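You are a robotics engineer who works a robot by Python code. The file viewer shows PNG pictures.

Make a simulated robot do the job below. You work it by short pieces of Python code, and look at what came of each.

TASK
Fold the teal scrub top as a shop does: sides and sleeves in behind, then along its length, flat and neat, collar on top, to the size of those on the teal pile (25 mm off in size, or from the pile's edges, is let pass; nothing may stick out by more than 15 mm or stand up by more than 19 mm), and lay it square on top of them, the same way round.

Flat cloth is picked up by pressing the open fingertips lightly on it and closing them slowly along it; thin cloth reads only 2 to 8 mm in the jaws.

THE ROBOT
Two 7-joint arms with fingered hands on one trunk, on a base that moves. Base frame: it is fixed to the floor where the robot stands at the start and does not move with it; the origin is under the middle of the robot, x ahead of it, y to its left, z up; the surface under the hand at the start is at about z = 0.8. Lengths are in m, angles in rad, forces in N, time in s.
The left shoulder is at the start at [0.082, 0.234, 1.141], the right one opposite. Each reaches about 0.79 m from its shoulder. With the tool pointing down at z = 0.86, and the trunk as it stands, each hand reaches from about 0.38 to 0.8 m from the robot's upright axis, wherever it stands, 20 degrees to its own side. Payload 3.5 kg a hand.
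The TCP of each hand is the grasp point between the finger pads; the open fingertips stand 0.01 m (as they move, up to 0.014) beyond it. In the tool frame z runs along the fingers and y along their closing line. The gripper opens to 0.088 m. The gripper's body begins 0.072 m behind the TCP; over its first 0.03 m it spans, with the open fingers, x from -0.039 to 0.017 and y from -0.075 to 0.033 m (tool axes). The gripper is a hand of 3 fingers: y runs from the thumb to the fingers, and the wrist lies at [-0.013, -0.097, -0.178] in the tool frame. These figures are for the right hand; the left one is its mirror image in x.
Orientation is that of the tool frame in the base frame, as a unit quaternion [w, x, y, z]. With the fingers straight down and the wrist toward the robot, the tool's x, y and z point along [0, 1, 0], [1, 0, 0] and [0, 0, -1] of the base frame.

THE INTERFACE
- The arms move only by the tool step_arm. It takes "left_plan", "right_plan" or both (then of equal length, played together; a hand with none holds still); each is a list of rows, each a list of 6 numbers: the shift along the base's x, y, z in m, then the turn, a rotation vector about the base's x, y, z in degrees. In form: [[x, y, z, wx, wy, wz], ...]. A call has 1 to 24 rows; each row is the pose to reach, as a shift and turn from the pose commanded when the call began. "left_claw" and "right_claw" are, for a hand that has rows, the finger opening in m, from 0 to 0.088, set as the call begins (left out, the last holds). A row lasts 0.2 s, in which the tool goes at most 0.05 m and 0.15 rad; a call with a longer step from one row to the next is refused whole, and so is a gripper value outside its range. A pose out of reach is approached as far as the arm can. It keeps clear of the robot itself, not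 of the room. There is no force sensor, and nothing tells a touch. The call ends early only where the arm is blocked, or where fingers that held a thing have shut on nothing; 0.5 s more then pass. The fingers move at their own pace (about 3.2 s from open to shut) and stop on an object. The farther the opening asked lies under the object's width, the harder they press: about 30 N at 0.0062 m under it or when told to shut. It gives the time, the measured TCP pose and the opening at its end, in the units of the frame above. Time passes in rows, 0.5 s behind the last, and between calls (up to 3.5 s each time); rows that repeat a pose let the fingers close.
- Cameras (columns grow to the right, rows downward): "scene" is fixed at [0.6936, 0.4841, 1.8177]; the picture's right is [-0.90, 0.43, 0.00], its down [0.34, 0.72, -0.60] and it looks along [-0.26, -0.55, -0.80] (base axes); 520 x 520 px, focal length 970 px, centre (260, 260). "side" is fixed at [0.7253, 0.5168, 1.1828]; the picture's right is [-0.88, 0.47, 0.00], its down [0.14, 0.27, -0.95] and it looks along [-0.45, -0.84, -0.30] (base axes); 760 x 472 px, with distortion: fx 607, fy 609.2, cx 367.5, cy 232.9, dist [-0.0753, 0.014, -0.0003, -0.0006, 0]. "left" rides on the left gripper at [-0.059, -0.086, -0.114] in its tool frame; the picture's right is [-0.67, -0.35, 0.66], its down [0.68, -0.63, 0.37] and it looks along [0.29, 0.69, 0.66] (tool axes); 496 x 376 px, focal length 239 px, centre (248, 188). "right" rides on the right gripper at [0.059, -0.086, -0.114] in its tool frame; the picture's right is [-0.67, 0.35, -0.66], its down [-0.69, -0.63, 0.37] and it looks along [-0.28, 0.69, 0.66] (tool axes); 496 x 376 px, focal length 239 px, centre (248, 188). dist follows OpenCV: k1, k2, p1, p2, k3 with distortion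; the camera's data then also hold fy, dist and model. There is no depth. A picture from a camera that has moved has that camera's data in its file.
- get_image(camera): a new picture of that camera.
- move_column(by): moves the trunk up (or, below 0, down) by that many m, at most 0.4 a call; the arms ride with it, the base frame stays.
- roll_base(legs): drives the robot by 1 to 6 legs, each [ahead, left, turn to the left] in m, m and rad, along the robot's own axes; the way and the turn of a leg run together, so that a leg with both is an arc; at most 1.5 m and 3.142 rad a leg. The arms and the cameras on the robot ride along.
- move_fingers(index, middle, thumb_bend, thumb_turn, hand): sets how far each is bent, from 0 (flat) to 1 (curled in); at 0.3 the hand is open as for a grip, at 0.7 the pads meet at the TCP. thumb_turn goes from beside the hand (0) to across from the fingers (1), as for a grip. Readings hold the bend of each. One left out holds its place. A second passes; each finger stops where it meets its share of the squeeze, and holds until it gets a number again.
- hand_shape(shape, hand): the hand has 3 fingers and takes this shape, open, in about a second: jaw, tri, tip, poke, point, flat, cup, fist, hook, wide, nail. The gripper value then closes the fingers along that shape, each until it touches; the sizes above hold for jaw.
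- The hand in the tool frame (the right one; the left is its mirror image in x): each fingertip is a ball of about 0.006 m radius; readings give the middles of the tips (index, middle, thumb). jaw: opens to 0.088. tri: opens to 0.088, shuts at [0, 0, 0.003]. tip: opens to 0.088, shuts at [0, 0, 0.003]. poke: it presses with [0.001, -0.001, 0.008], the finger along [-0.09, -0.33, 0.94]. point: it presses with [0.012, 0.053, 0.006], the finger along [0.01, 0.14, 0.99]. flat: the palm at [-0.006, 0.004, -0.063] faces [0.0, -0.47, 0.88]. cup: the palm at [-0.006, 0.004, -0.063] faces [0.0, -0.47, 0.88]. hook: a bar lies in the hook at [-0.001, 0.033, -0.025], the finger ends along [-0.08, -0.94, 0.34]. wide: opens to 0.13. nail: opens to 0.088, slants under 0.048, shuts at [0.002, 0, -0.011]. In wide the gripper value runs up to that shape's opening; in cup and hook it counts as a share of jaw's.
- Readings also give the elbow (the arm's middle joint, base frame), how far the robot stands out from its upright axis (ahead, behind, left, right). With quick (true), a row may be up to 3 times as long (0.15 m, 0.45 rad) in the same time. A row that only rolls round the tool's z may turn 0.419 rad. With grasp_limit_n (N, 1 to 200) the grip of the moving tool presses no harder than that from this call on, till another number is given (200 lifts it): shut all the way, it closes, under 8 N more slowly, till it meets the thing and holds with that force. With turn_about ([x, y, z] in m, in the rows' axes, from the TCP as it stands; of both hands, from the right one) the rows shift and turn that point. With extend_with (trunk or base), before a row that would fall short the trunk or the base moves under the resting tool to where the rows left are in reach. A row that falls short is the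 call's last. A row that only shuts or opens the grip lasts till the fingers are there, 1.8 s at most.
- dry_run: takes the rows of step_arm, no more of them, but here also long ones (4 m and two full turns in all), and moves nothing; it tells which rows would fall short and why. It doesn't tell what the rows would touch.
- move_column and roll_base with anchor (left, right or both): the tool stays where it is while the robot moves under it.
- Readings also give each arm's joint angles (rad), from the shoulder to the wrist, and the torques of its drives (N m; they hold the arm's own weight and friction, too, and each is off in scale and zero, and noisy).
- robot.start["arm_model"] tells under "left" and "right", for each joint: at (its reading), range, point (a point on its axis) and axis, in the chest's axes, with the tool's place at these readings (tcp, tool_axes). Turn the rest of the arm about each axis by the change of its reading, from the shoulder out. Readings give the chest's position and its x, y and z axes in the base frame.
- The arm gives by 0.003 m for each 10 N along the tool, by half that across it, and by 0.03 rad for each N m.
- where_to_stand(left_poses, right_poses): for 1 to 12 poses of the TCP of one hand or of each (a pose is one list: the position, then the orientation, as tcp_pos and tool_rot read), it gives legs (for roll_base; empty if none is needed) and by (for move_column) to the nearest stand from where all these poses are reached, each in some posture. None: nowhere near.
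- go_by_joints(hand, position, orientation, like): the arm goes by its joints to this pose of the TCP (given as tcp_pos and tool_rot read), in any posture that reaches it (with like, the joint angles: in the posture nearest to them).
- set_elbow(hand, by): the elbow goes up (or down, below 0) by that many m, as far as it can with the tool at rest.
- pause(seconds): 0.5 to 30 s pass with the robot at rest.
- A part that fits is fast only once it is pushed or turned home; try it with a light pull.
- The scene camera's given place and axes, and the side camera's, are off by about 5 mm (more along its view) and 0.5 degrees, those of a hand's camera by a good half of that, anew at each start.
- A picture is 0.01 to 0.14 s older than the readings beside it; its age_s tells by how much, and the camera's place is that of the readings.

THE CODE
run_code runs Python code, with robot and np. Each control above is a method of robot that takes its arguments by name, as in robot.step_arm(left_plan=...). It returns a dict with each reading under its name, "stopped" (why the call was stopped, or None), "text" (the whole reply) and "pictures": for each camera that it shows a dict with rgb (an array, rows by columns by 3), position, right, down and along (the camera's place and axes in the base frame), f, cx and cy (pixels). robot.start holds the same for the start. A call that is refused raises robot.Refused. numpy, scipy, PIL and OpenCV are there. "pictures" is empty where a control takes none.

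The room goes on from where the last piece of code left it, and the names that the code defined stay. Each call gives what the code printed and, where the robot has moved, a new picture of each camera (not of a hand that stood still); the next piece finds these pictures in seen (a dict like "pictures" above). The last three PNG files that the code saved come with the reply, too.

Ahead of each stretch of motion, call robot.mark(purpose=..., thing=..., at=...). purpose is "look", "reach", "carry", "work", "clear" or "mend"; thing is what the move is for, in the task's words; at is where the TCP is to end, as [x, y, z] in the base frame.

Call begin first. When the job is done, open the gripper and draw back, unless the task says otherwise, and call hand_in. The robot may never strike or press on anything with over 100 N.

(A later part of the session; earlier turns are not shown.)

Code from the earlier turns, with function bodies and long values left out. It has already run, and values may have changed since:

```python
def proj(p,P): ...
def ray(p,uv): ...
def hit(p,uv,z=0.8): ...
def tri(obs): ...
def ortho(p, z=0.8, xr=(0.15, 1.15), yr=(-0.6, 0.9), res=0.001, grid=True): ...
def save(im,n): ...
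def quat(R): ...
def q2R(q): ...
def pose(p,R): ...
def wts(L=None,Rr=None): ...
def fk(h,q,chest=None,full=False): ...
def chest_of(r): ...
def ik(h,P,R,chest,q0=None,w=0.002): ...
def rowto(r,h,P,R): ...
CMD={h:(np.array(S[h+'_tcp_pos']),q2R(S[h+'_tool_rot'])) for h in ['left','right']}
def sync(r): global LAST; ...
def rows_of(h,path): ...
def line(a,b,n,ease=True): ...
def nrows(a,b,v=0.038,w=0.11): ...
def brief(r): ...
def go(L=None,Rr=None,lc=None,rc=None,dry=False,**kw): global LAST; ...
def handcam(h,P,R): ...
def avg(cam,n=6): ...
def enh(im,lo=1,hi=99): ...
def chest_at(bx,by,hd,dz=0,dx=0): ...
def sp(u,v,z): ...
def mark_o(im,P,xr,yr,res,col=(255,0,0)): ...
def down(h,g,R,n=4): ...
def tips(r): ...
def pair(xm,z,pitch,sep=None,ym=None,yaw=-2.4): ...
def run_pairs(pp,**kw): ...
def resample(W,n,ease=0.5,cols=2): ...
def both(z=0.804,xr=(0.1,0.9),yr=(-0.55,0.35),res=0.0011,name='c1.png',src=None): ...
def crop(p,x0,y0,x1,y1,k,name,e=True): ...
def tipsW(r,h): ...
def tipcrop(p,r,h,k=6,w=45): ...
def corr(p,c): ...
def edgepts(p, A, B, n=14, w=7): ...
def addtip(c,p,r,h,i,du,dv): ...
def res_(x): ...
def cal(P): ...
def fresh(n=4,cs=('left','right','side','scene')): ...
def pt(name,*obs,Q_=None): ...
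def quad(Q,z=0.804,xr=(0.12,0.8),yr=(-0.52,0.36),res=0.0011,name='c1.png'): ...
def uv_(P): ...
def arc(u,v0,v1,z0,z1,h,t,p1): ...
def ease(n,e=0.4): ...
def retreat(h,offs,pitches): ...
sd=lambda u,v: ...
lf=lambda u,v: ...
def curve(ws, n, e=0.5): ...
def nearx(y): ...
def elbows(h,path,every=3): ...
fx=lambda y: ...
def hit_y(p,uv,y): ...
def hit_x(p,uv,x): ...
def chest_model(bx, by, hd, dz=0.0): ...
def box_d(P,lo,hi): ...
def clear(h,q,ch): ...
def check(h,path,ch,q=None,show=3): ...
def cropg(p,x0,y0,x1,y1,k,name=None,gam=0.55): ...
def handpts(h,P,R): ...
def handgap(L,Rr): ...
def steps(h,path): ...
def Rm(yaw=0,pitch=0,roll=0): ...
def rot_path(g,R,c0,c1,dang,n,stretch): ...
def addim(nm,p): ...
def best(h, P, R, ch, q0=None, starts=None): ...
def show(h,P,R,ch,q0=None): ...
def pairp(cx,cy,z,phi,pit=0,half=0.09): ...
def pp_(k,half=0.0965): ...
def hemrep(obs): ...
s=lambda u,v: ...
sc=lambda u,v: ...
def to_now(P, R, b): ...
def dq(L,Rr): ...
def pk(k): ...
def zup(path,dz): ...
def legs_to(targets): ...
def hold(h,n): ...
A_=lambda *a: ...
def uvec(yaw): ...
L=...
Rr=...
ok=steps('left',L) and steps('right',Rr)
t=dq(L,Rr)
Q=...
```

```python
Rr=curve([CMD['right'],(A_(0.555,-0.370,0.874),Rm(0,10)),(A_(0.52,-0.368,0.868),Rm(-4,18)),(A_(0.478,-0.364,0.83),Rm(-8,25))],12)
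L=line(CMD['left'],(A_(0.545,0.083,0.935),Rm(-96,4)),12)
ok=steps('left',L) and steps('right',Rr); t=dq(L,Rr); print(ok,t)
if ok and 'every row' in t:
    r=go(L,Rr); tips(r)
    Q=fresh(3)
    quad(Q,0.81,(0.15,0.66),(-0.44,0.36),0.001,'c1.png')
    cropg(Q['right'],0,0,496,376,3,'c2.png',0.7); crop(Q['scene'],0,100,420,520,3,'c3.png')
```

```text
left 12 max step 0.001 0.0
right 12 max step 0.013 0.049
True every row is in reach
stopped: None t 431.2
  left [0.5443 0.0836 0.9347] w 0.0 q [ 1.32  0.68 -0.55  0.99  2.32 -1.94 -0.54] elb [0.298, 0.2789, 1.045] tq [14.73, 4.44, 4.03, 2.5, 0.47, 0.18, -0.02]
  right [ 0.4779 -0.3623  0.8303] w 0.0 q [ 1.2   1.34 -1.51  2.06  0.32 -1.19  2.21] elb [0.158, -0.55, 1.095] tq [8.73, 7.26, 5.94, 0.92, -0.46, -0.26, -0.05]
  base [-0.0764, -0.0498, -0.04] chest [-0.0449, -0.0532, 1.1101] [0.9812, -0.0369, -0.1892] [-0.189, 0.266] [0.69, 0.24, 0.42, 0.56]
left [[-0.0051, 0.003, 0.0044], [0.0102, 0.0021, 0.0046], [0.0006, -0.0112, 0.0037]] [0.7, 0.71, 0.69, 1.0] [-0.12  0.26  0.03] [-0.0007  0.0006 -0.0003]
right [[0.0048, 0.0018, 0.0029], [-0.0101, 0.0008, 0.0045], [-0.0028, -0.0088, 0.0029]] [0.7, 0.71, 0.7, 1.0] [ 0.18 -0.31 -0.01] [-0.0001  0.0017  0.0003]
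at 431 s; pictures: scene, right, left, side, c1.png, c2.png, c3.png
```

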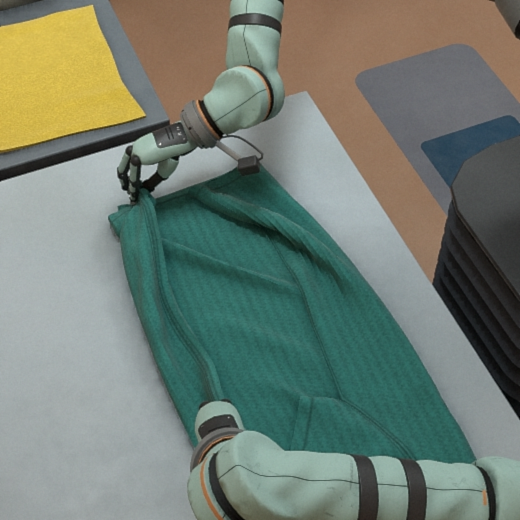

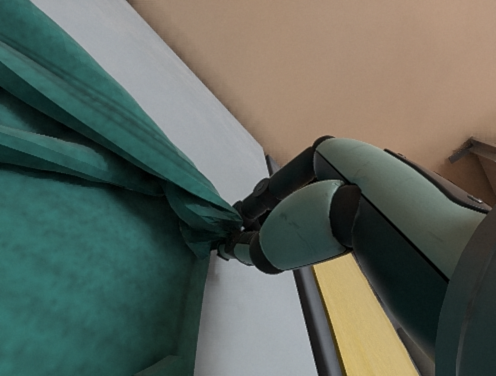

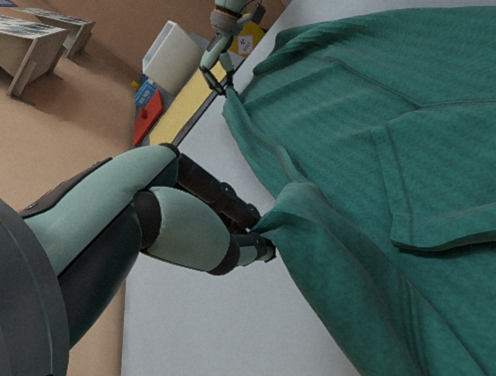

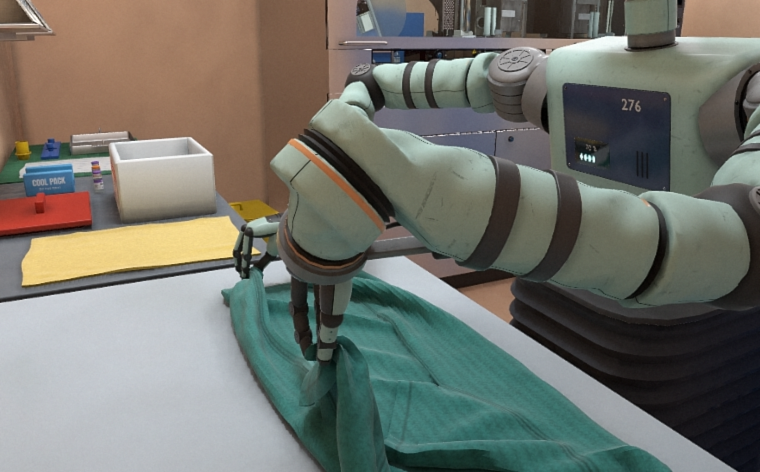

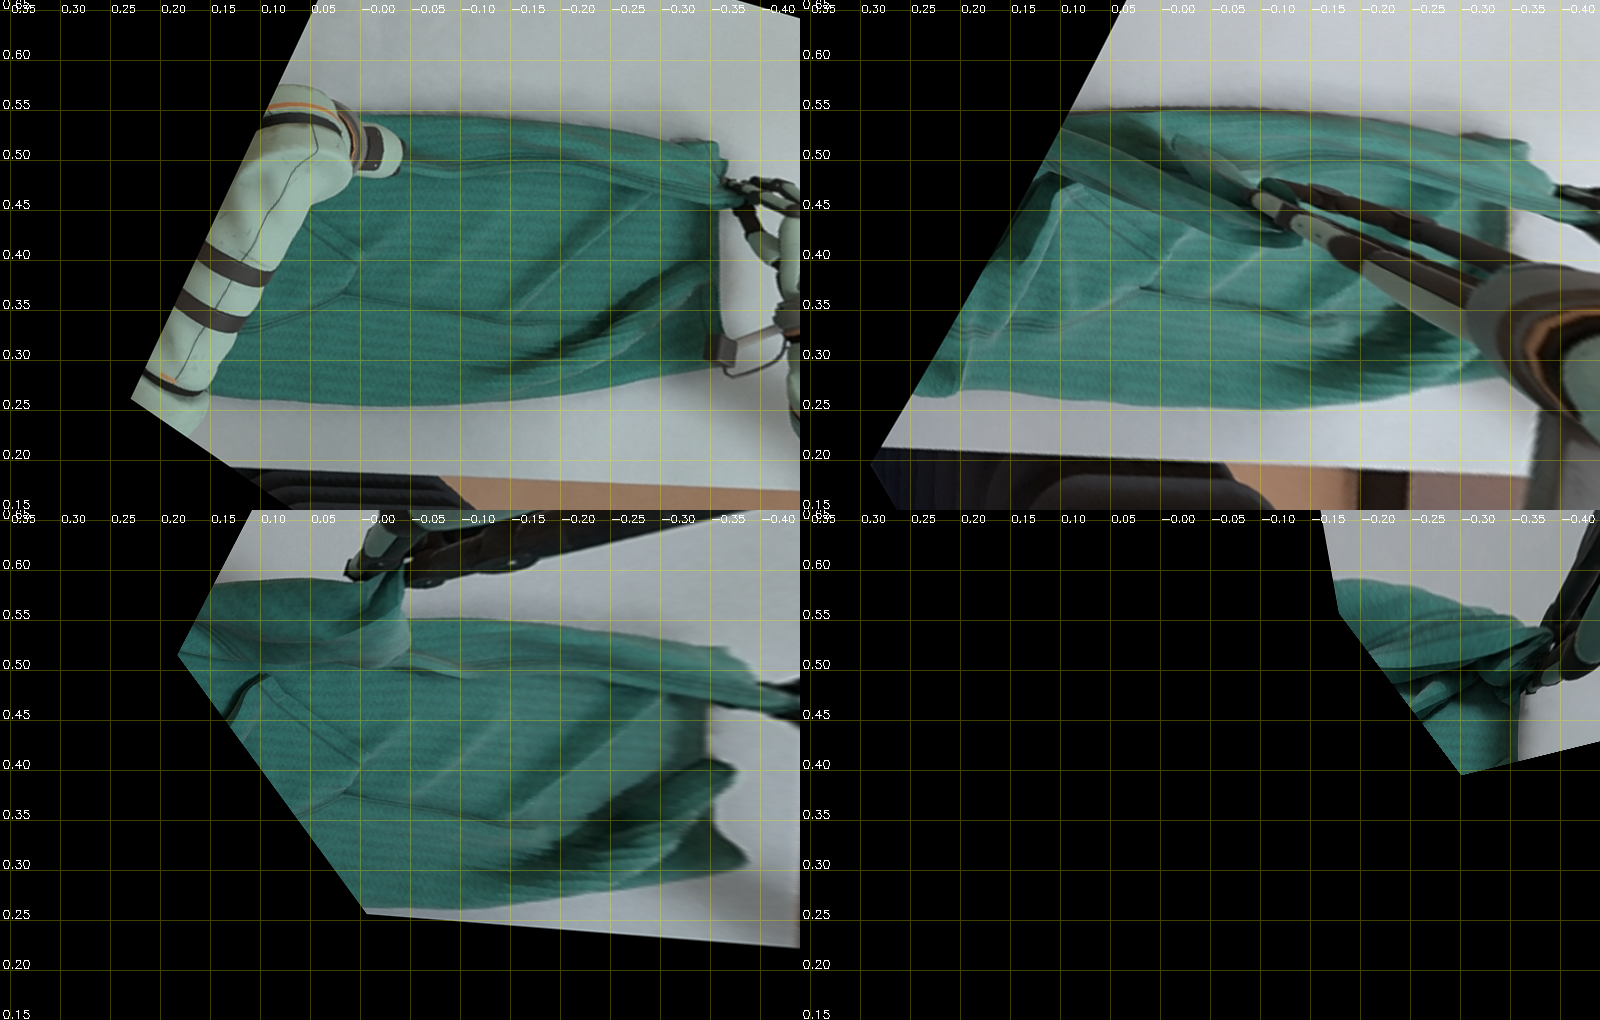

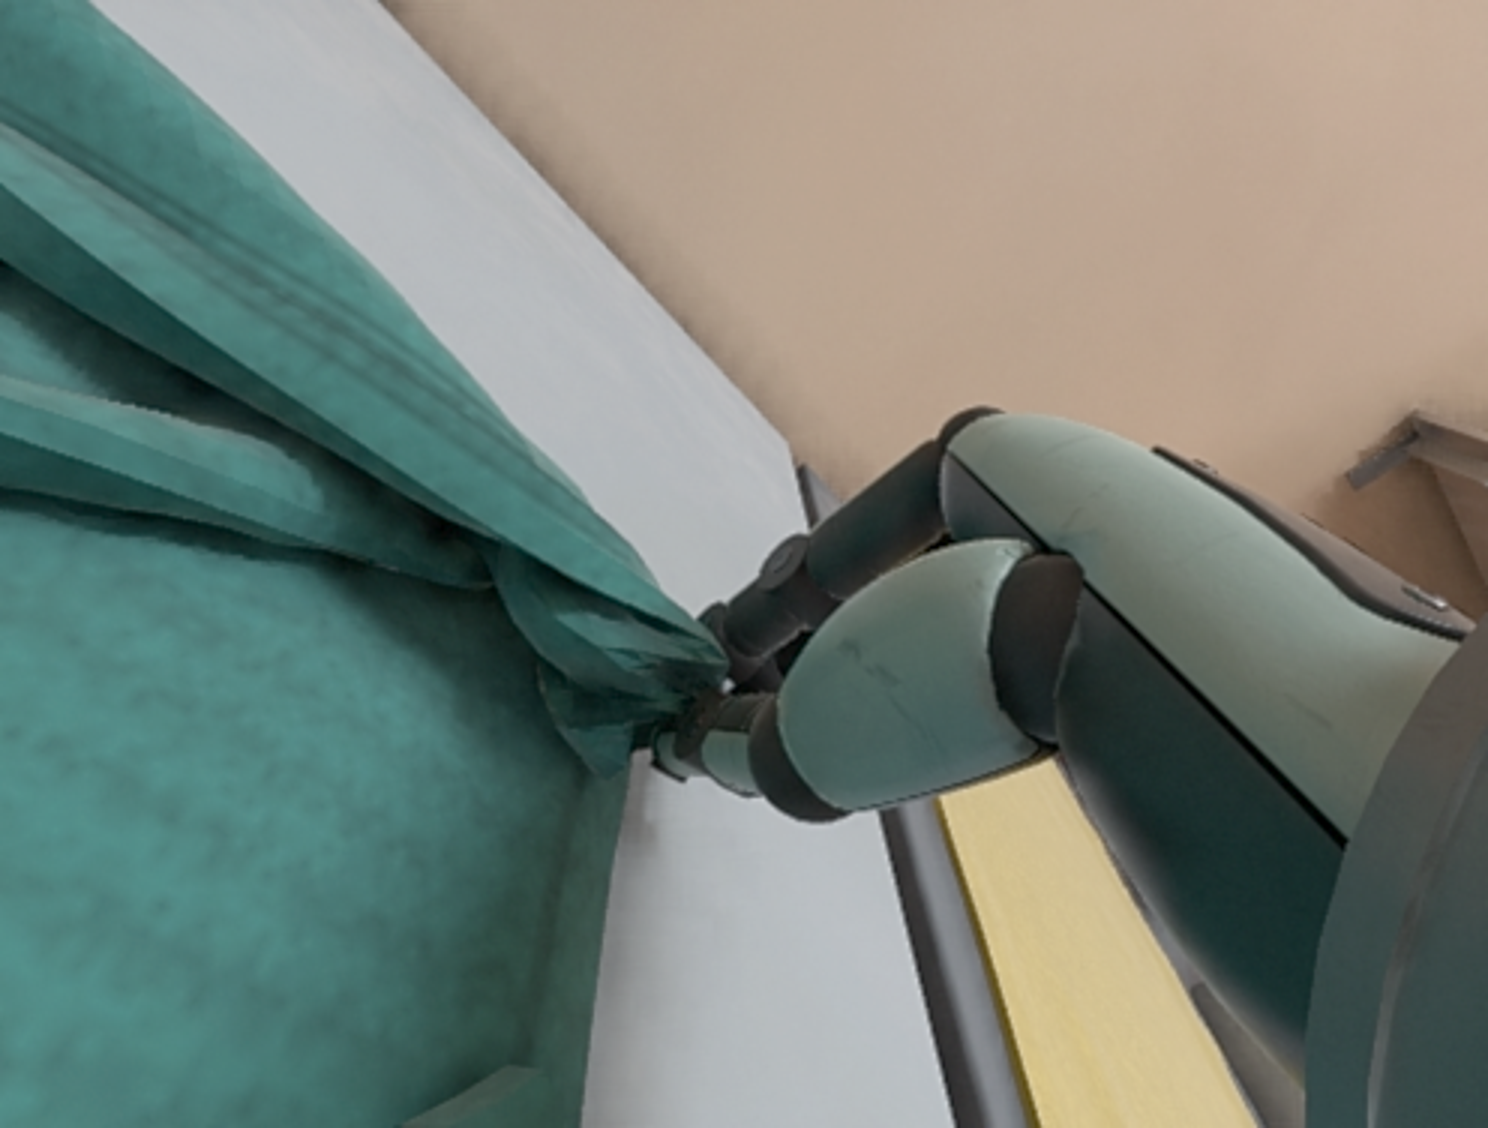

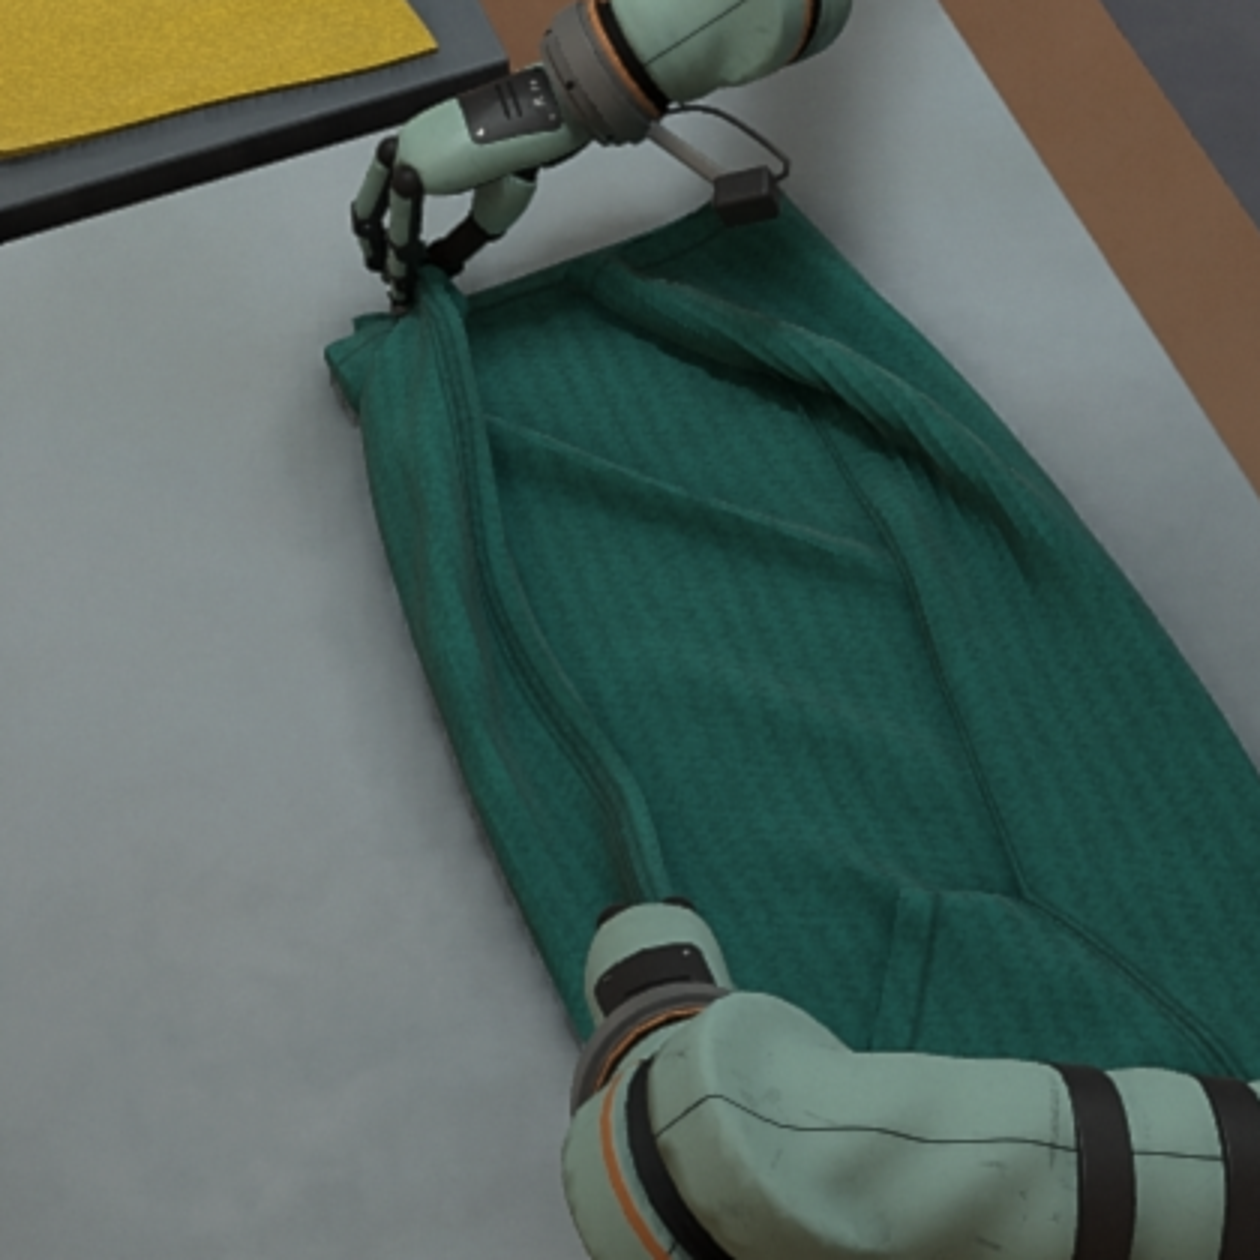

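```python
robot.mark(purpose='mend',thing='curled edge of the near sleeve of the teal scrub top',at=[0.45,0.09,0.87])
p0=(A_(0.474,-0.366,0.826),Rm(-8,25))
Rr=line(CMD['right'],p0,2)+line(p0,(A_(0.472,-0.368,0.829),Rm(-8,22)),3,False)
Rr+=curve([Rr[-1],(A_(0.468,-0.372,0.86),Rm(-6,18)),(A_(0.45,-0.30,0.905),Rm(8,12)),(A_(0.44,-0.05,0.90),Rm(42,4)),(A_(0.44,0.085,0.875),Rm(54,0))],19)
ok=steps('right',Rr); t=dq(None,Rr); print(ok,t); handgap([CMD['left']]*len(Rr),Rr)
if ok and 'every row' in t:
    r=go(None,Rr,rc=0.045); tips(r)
    Q=fresh(4)
    quad(Q,0.81,(0.15,0.66),(-0.44,0.36),0.001,'c1.png')
    cropg(Q['right'],0,0,496,376,3,'c2.png',0.7); crop(Q['scene'],0,100,420,520,3,'c3.png')
```

```text
right 24 max step 0.034 0.085
True every row is in reach
hand gap [0.335 0.337 0.337 0.337 0.337 0.341 0.345 0.346 0.328 0.302 0.276 0.249
 0.218 0.183 0.148 0.115 0.087 0.065 0.053 0.05  0.04  0.034 0.031 0.031]
stopped: None t 437.2
  left [0.5445 0.0854 0.9337] w 0.0 q [ 1.31  0.68 -0.55  0.99  2.32 -1.94 -0.54] elb [0.298, 0.28, 1.044] tq [14.47, 4.26, 4.07, 2.66, 0.44, 0.18, 0.01]
  right [0.4408 0.0866 0.8754] w 0.0447 q [ 1.83  0.35 -1.59  1.41  1.52 -0.83  0.87] elb [0.306, -0.263, 1.137] tq [13.14, 5.29, 6.79, -0.41, -0.12, 0.16, -0.06]
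  base [-0.0764, -0.0498, -0.04] chest [-0.0441, -0.0514, 1.1094] [0.981, -0.0372, -0.1906] [-0.189, 0.266] [0.69, 0.24, 0.42, 0.3]
left [[-0.0051, 0.003, 0.0044], [0.0102, 0.0021, 0.0046], [0.0006, -0.0112, 0.0037]] [0.7, 0.71, 0.69, 1.0] [-0.23  0.26  0.03] [-0.0005  0.0024 -0.0013]
right [[0.0055, 0.0288, 0.0032], [-0.0092, 0.0283, 0.0026], [0.0005, -0.029, 0.0021]] [0.49, 0.5, 0.5, 1.0] [ 0.07 -0.14  0.11] [0.0008 0.0016 0.0004]
at 437 s; pictures: scene, right, side, c1.png, c2.png, c3.png
```

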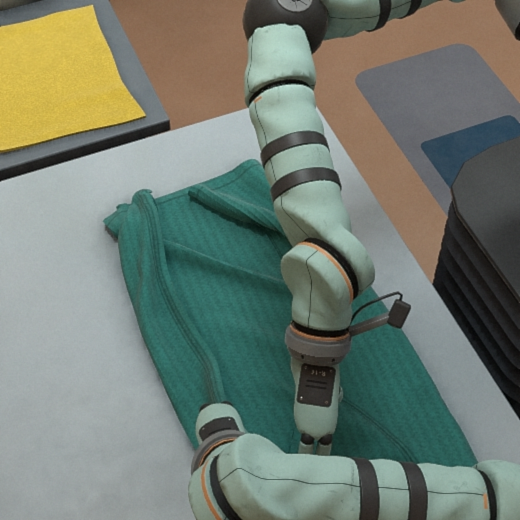

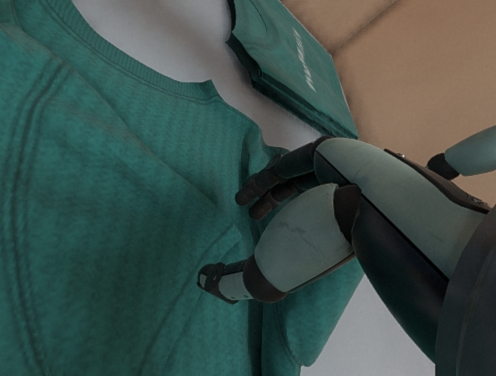

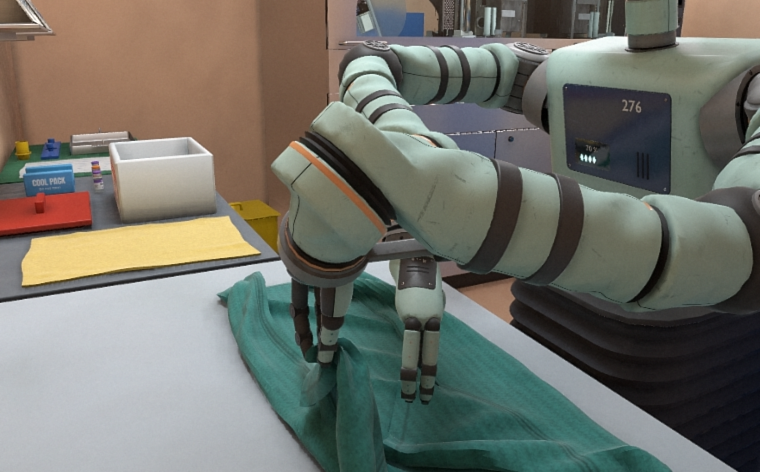

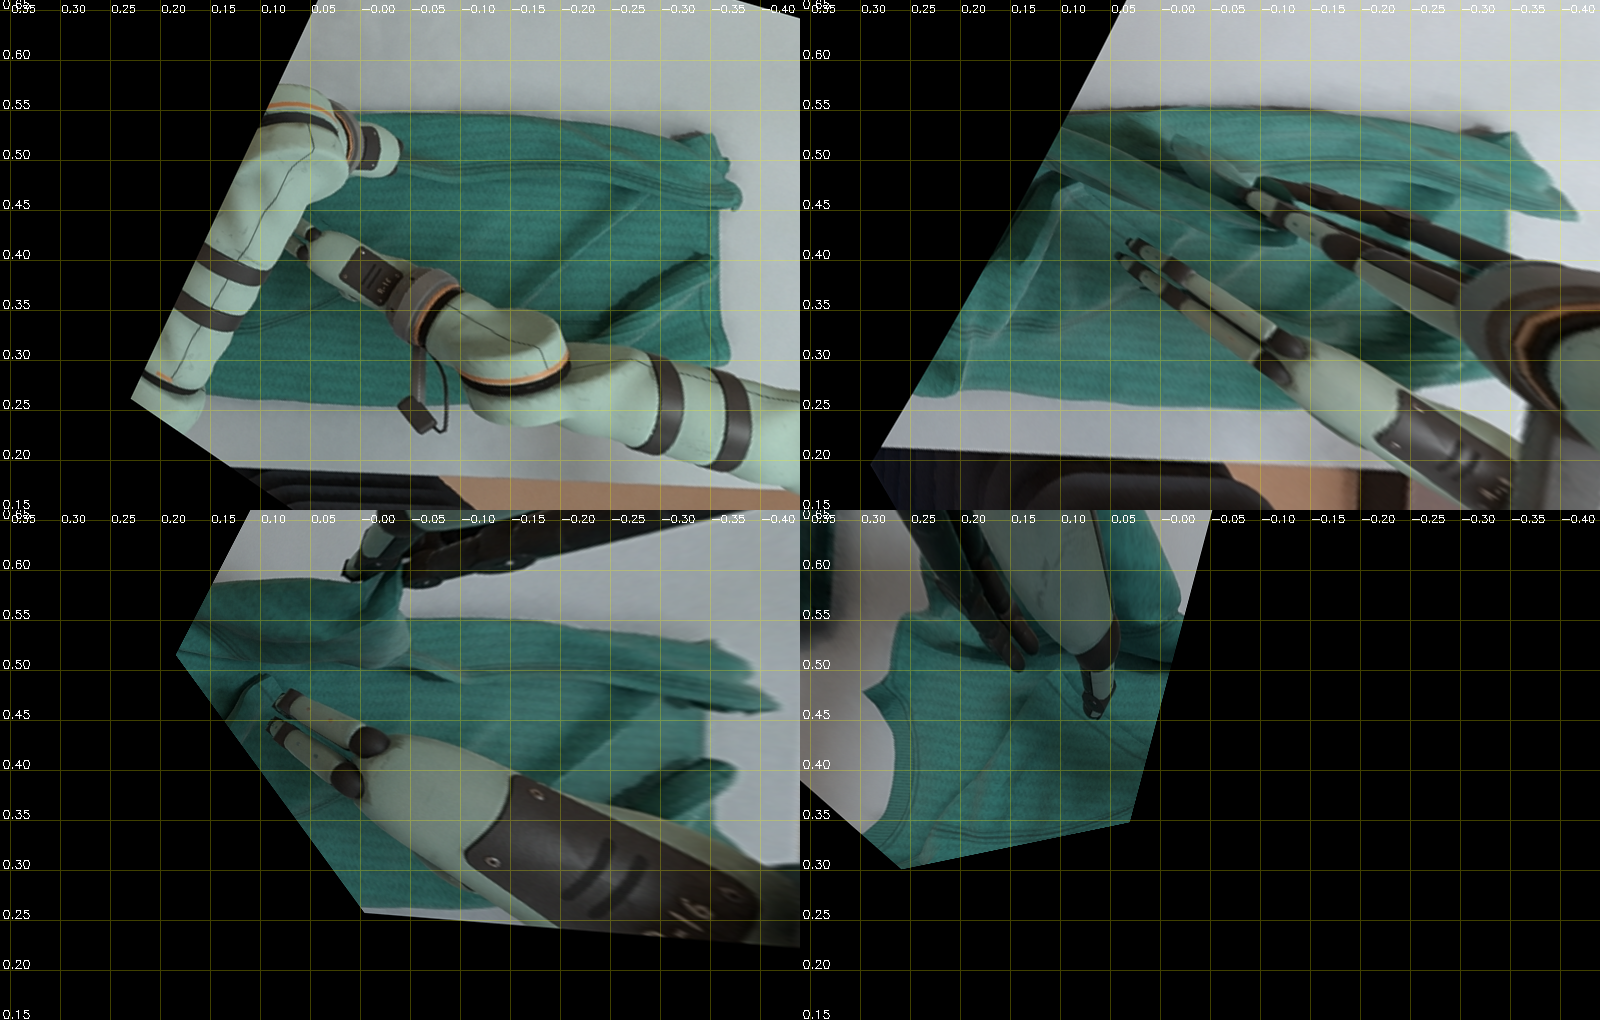

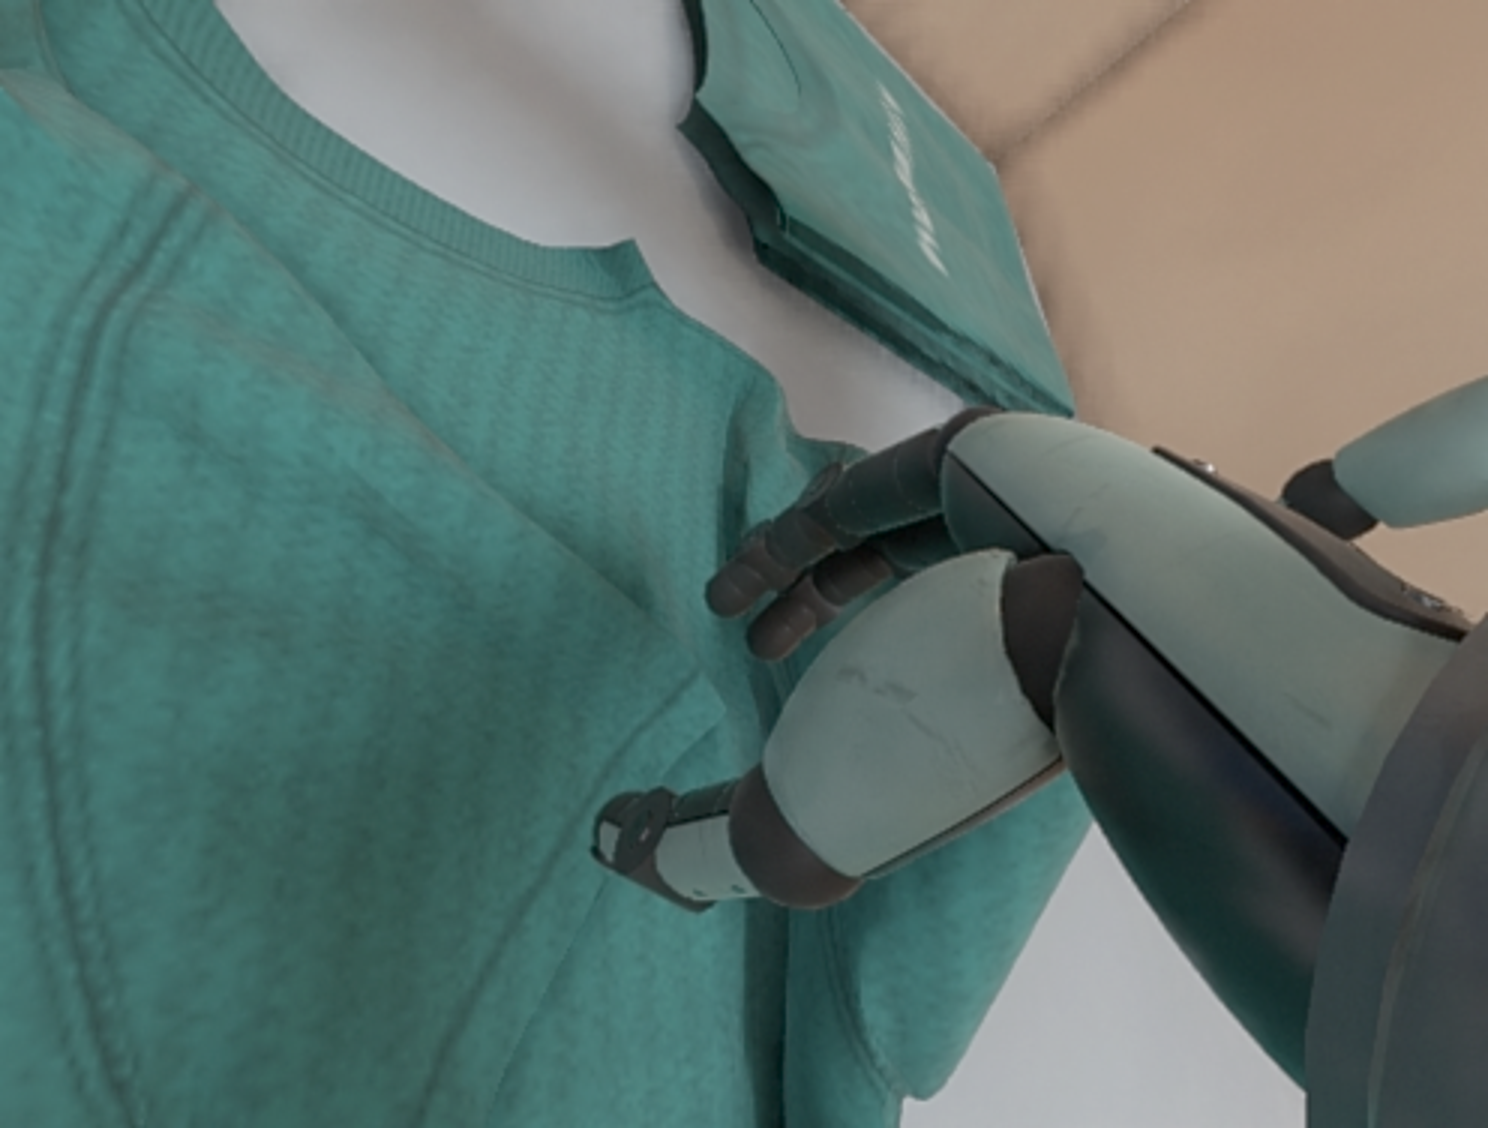

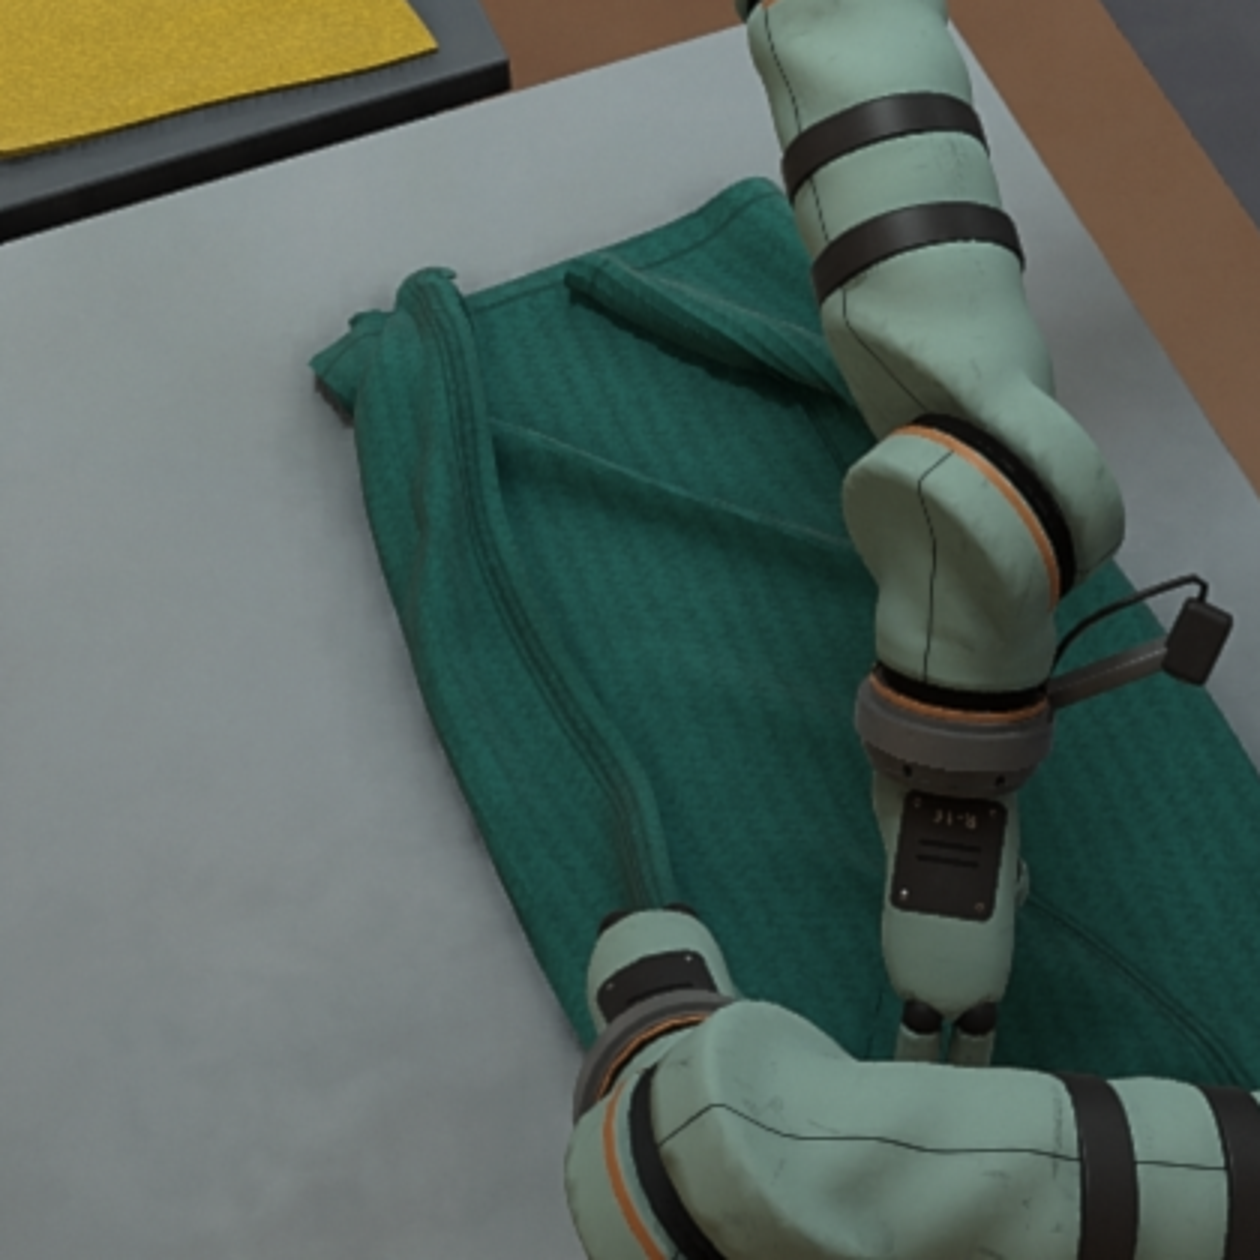

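```python
u=uvec(54)
th=A_(0.431,0.077,0)
g0=(th+0.034*u+A_(0,0,0.8215),Rm(54,4.5))
Rr=line(CMD['right'],(g0[0]+A_(0,0,0.02),g0[1]),3)+line((g0[0]+A_(0,0,0.02),g0[1]),g0,2)
handgap([CMD['left']]*len(Rr),Rr); print(dq(None,Rr))
r=go(None,Rr,rc=0.056)
g1=(th+0.011*u+A_(0,0,0.820),Rm(54,3))
r=go(None,line(g0,g1,9,False),rc=0.010); tips(r)
Q=fresh(4)
cropg(Q['right'],0,0,330,376,3,'c1.png',0.7); cropg(Q['left'],330,100,496,300,6,'c2.png',0.7); cropg(Q['side'],330,340,600,472,5,'c3.png',0.7)
```

```text
hand gap [0.034 0.04  0.046 0.053 0.06 ]
every row is in reach
stopped: None t 438.7
  left [0.5446 0.0852 0.9337] w 0.0 q [ 1.31  0.68 -0.55  0.99  2.32 -1.94 -0.53] elb [0.298, 0.28, 1.044] tq [14.3, 4.36, 4.21, 2.66, 0.46, 0.17, 0.0]
  right [0.452  0.1053 0.8213] w 0.055 q [ 1.7   0.26 -1.61  1.29  1.29 -0.7   0.88] elb [0.303, -0.249, 1.089] tq [13.21, 3.94, 6.44, -0.07, -0.18, 0.15, -0.02]
  base [-0.0764, -0.0498, -0.04] chest [-0.0439, -0.0515, 1.1094] [0.9809, -0.0372, -0.1907] [-0.189, 0.266] [0.69, 0.24, 0.42, 0.3]
stopped: None t 440.8
  left [0.5444 0.0852 0.9338] w 0.0 q [ 1.31  0.68 -0.55  0.99  2.32 -1.94 -0.54] elb [0.298, 0.279, 1.045] tq [14.44, 4.47, 4.07, 2.65, 0.45, 0.18, 0.0]
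  right [0.4379 0.0875 0.8206] w 0.0101 q [ 1.71  0.32 -1.63  1.4   1.25 -0.72  0.97] elb [0.305, -0.266, 1.096] tq [12.97, 4.24, 6.52, -0.5, -0.04, 0.19, -0.08]
  base [-0.0764, -0.0498, -0.04] chest [-0.0443, -0.0516, 1.1099] [0.9811, -0.0372, -0.1899] [-0.189, 0.266] [0.69, 0.24, 0.42, 0.3]
left [[-0.0051, 0.003, 0.0044], [0.0102, 0.0021, 0.0046], [0.0006, -0.0112, 0.0037]] [0.7, 0.71, 0.69, 1.0] [-0.23  0.26  0.03] [-0.0006  0.0022 -0.0012]
right [[0.0051, 0.0113, 0.0031], [-0.0097, 0.0109, 0.003], [0.0004, -0.0118, 0.0033]] [0.65, 0.65, 0.65, 1.0] [ 0.23 -0.43  0.21] [0.0004 0.0016 0.0006]
at 441 s; pictures: scene, right, side, c1.png, c2.png, c3.png
```

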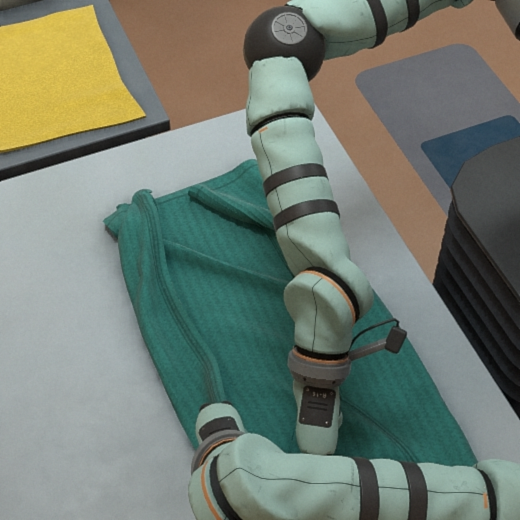

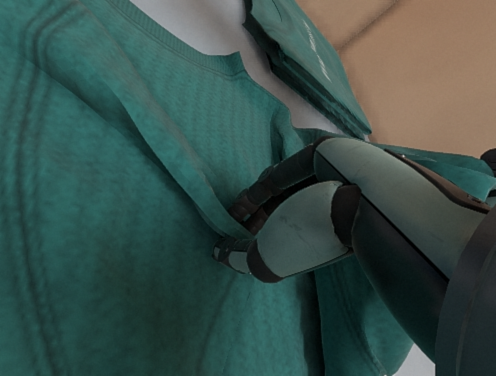

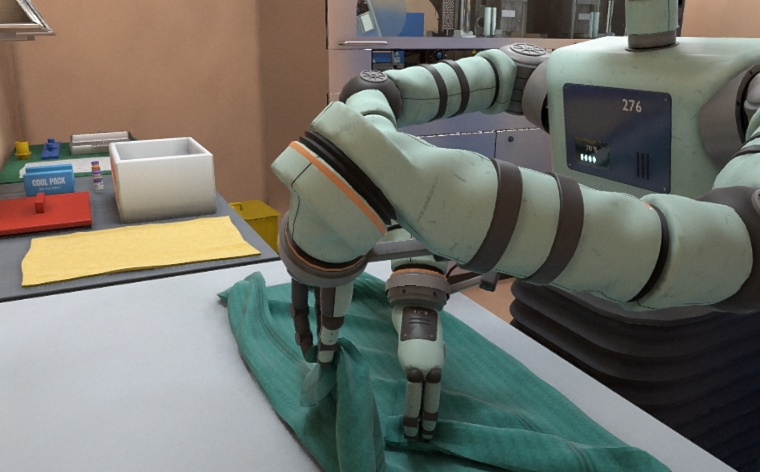

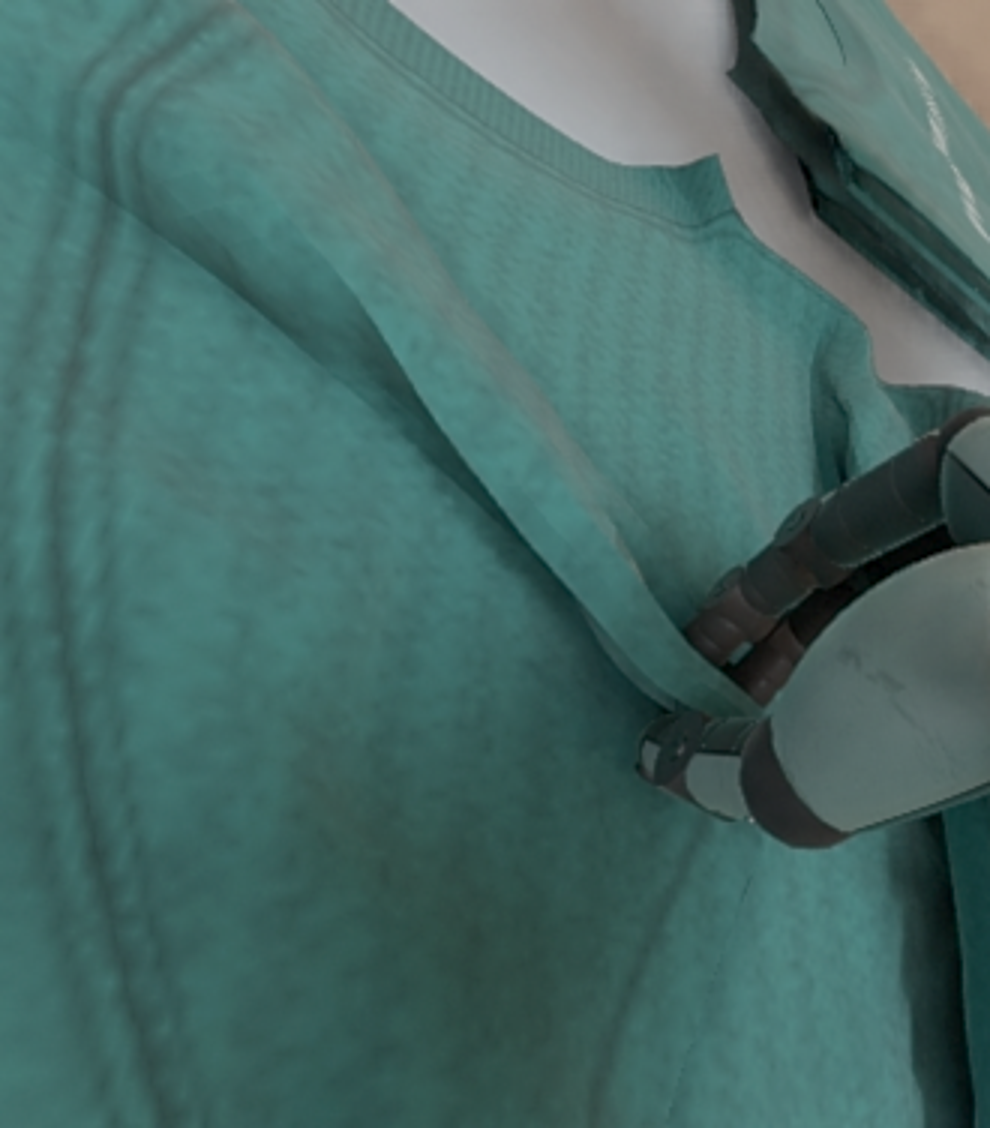

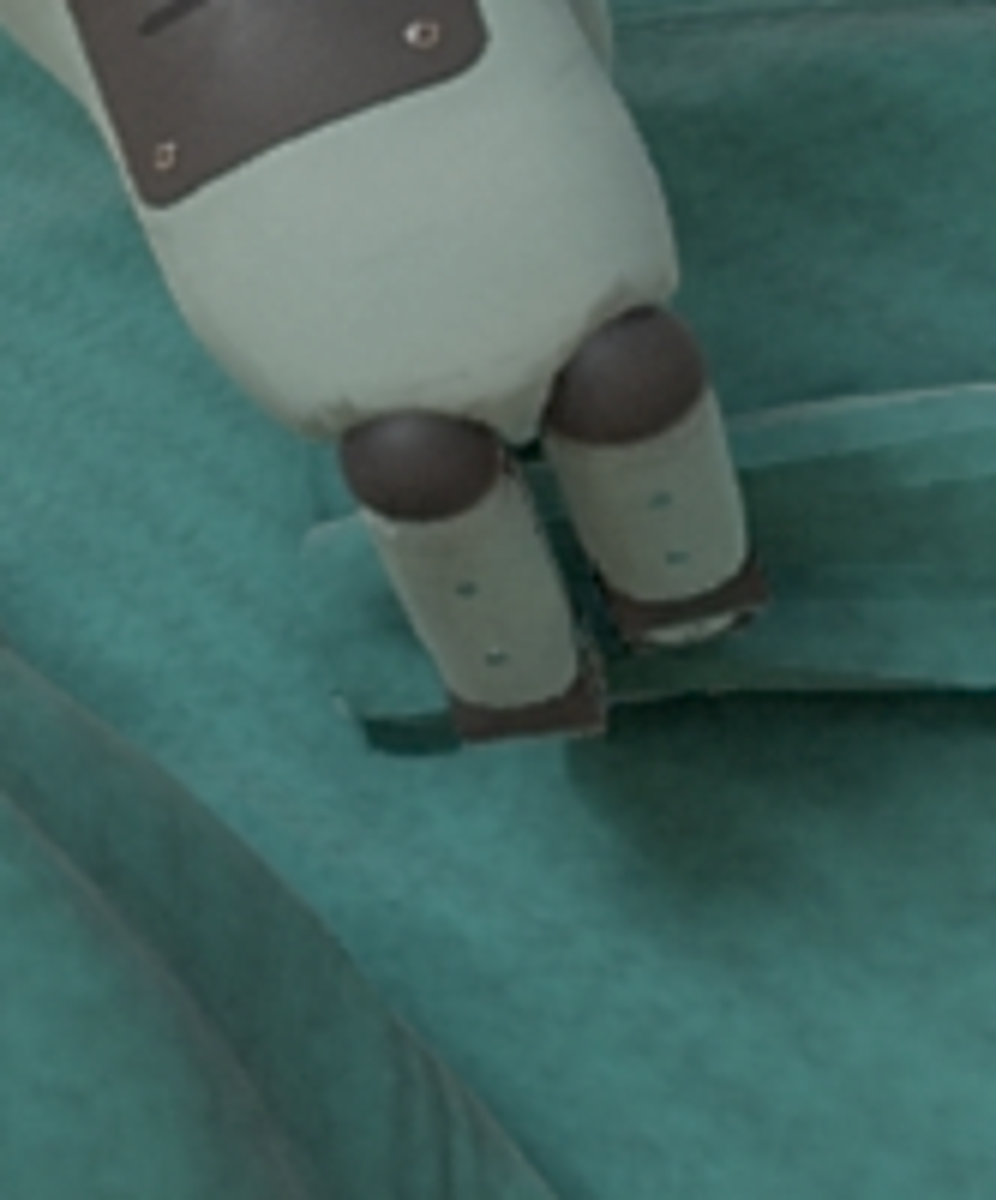

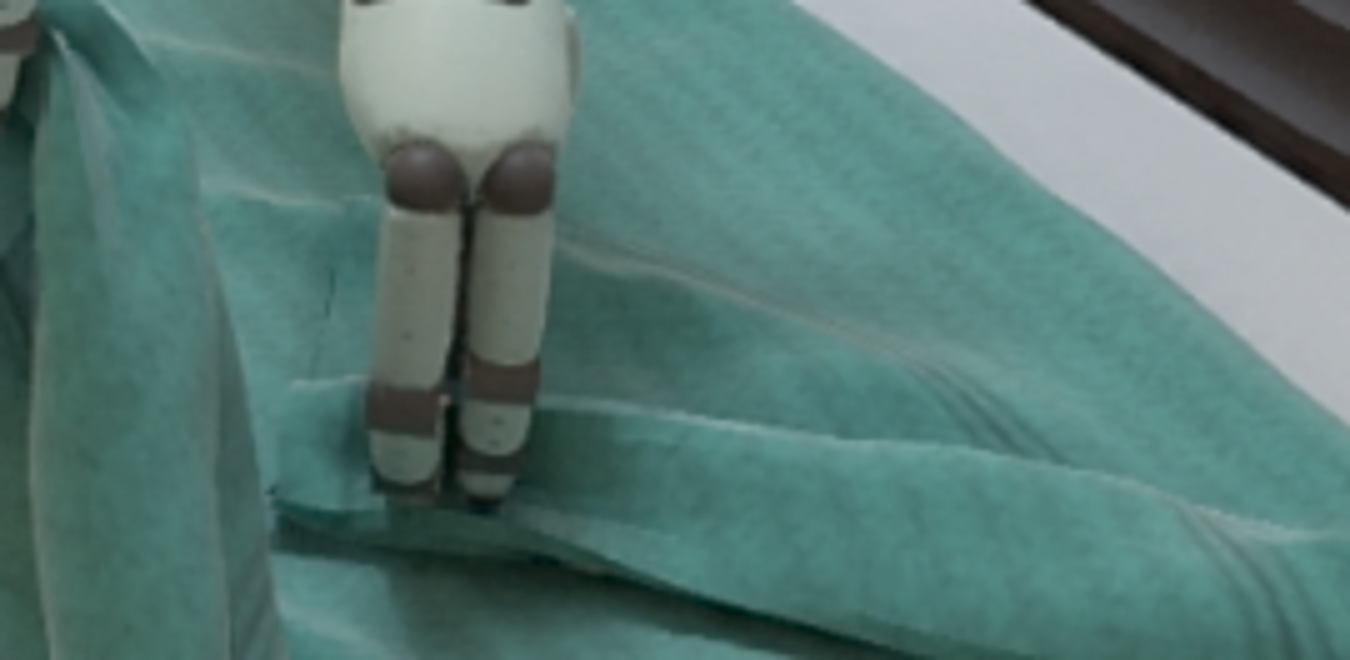

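```python
g2=(th+0.034*u+A_(0,0,0.8188),Rm(54,-1))
g1b=(g1[0]+A_(0,0,-0.0012),Rm(54,0))
r=go(None,[g1b]+line(g1b,g2,8,False),rc=0.058); tips(r)
Q=fresh(4)
cropg(Q['right'],0,0,330,376,3,'c1.png',0.7); cropg(Q['left'],330,100,496,300,6,'c2.png',0.7); cropg(Q['side'],330,340,600,472,5,'c3.png',0.7)
```

```text
stopped: None t 443.1
  left [0.5445 0.0854 0.9337] w 0.0 q [ 1.31  0.68 -0.55  0.99  2.32 -1.94 -0.54] elb [0.298, 0.279, 1.045] tq [14.47, 4.29, 4.07, 2.64, 0.46, 0.18, 0.0]
  right [0.451  0.1057 0.8189] w 0.0581 q [ 1.73  0.21 -1.62  1.2   1.5  -0.76  0.76] elb [0.301, -0.232, 1.095] tq [13.67, 4.51, 6.18, -0.26, -0.16, 0.25, 0.0]
  base [-0.0764, -0.0498, -0.04] chest [-0.0442, -0.0512, 1.1099] [0.9811, -0.0372, -0.1899] [-0.189, 0.266] [0.69, 0.24, 0.42, 0.3]
left [[-0.0051, 0.003, 0.0044], [0.0102, 0.0021, 0.0046], [0.0006, -0.0112, 0.0037]] [0.7, 0.71, 0.69, 1.0] [-0.23  0.26  0.03] [-0.0005  0.0024 -0.0013]
right [[0.0052, 0.0356, 0.0025], [-0.0096, 0.0349, 0.0032], [0.0002, -0.0357, 0.0033]] [0.44, 0.44, 0.44, 0.99] [0.41 0.03 0.11] [0.     0.0012 0.0001]
at 443 s; pictures: scene, right, side, c1.png, c2.png, c3.png
```

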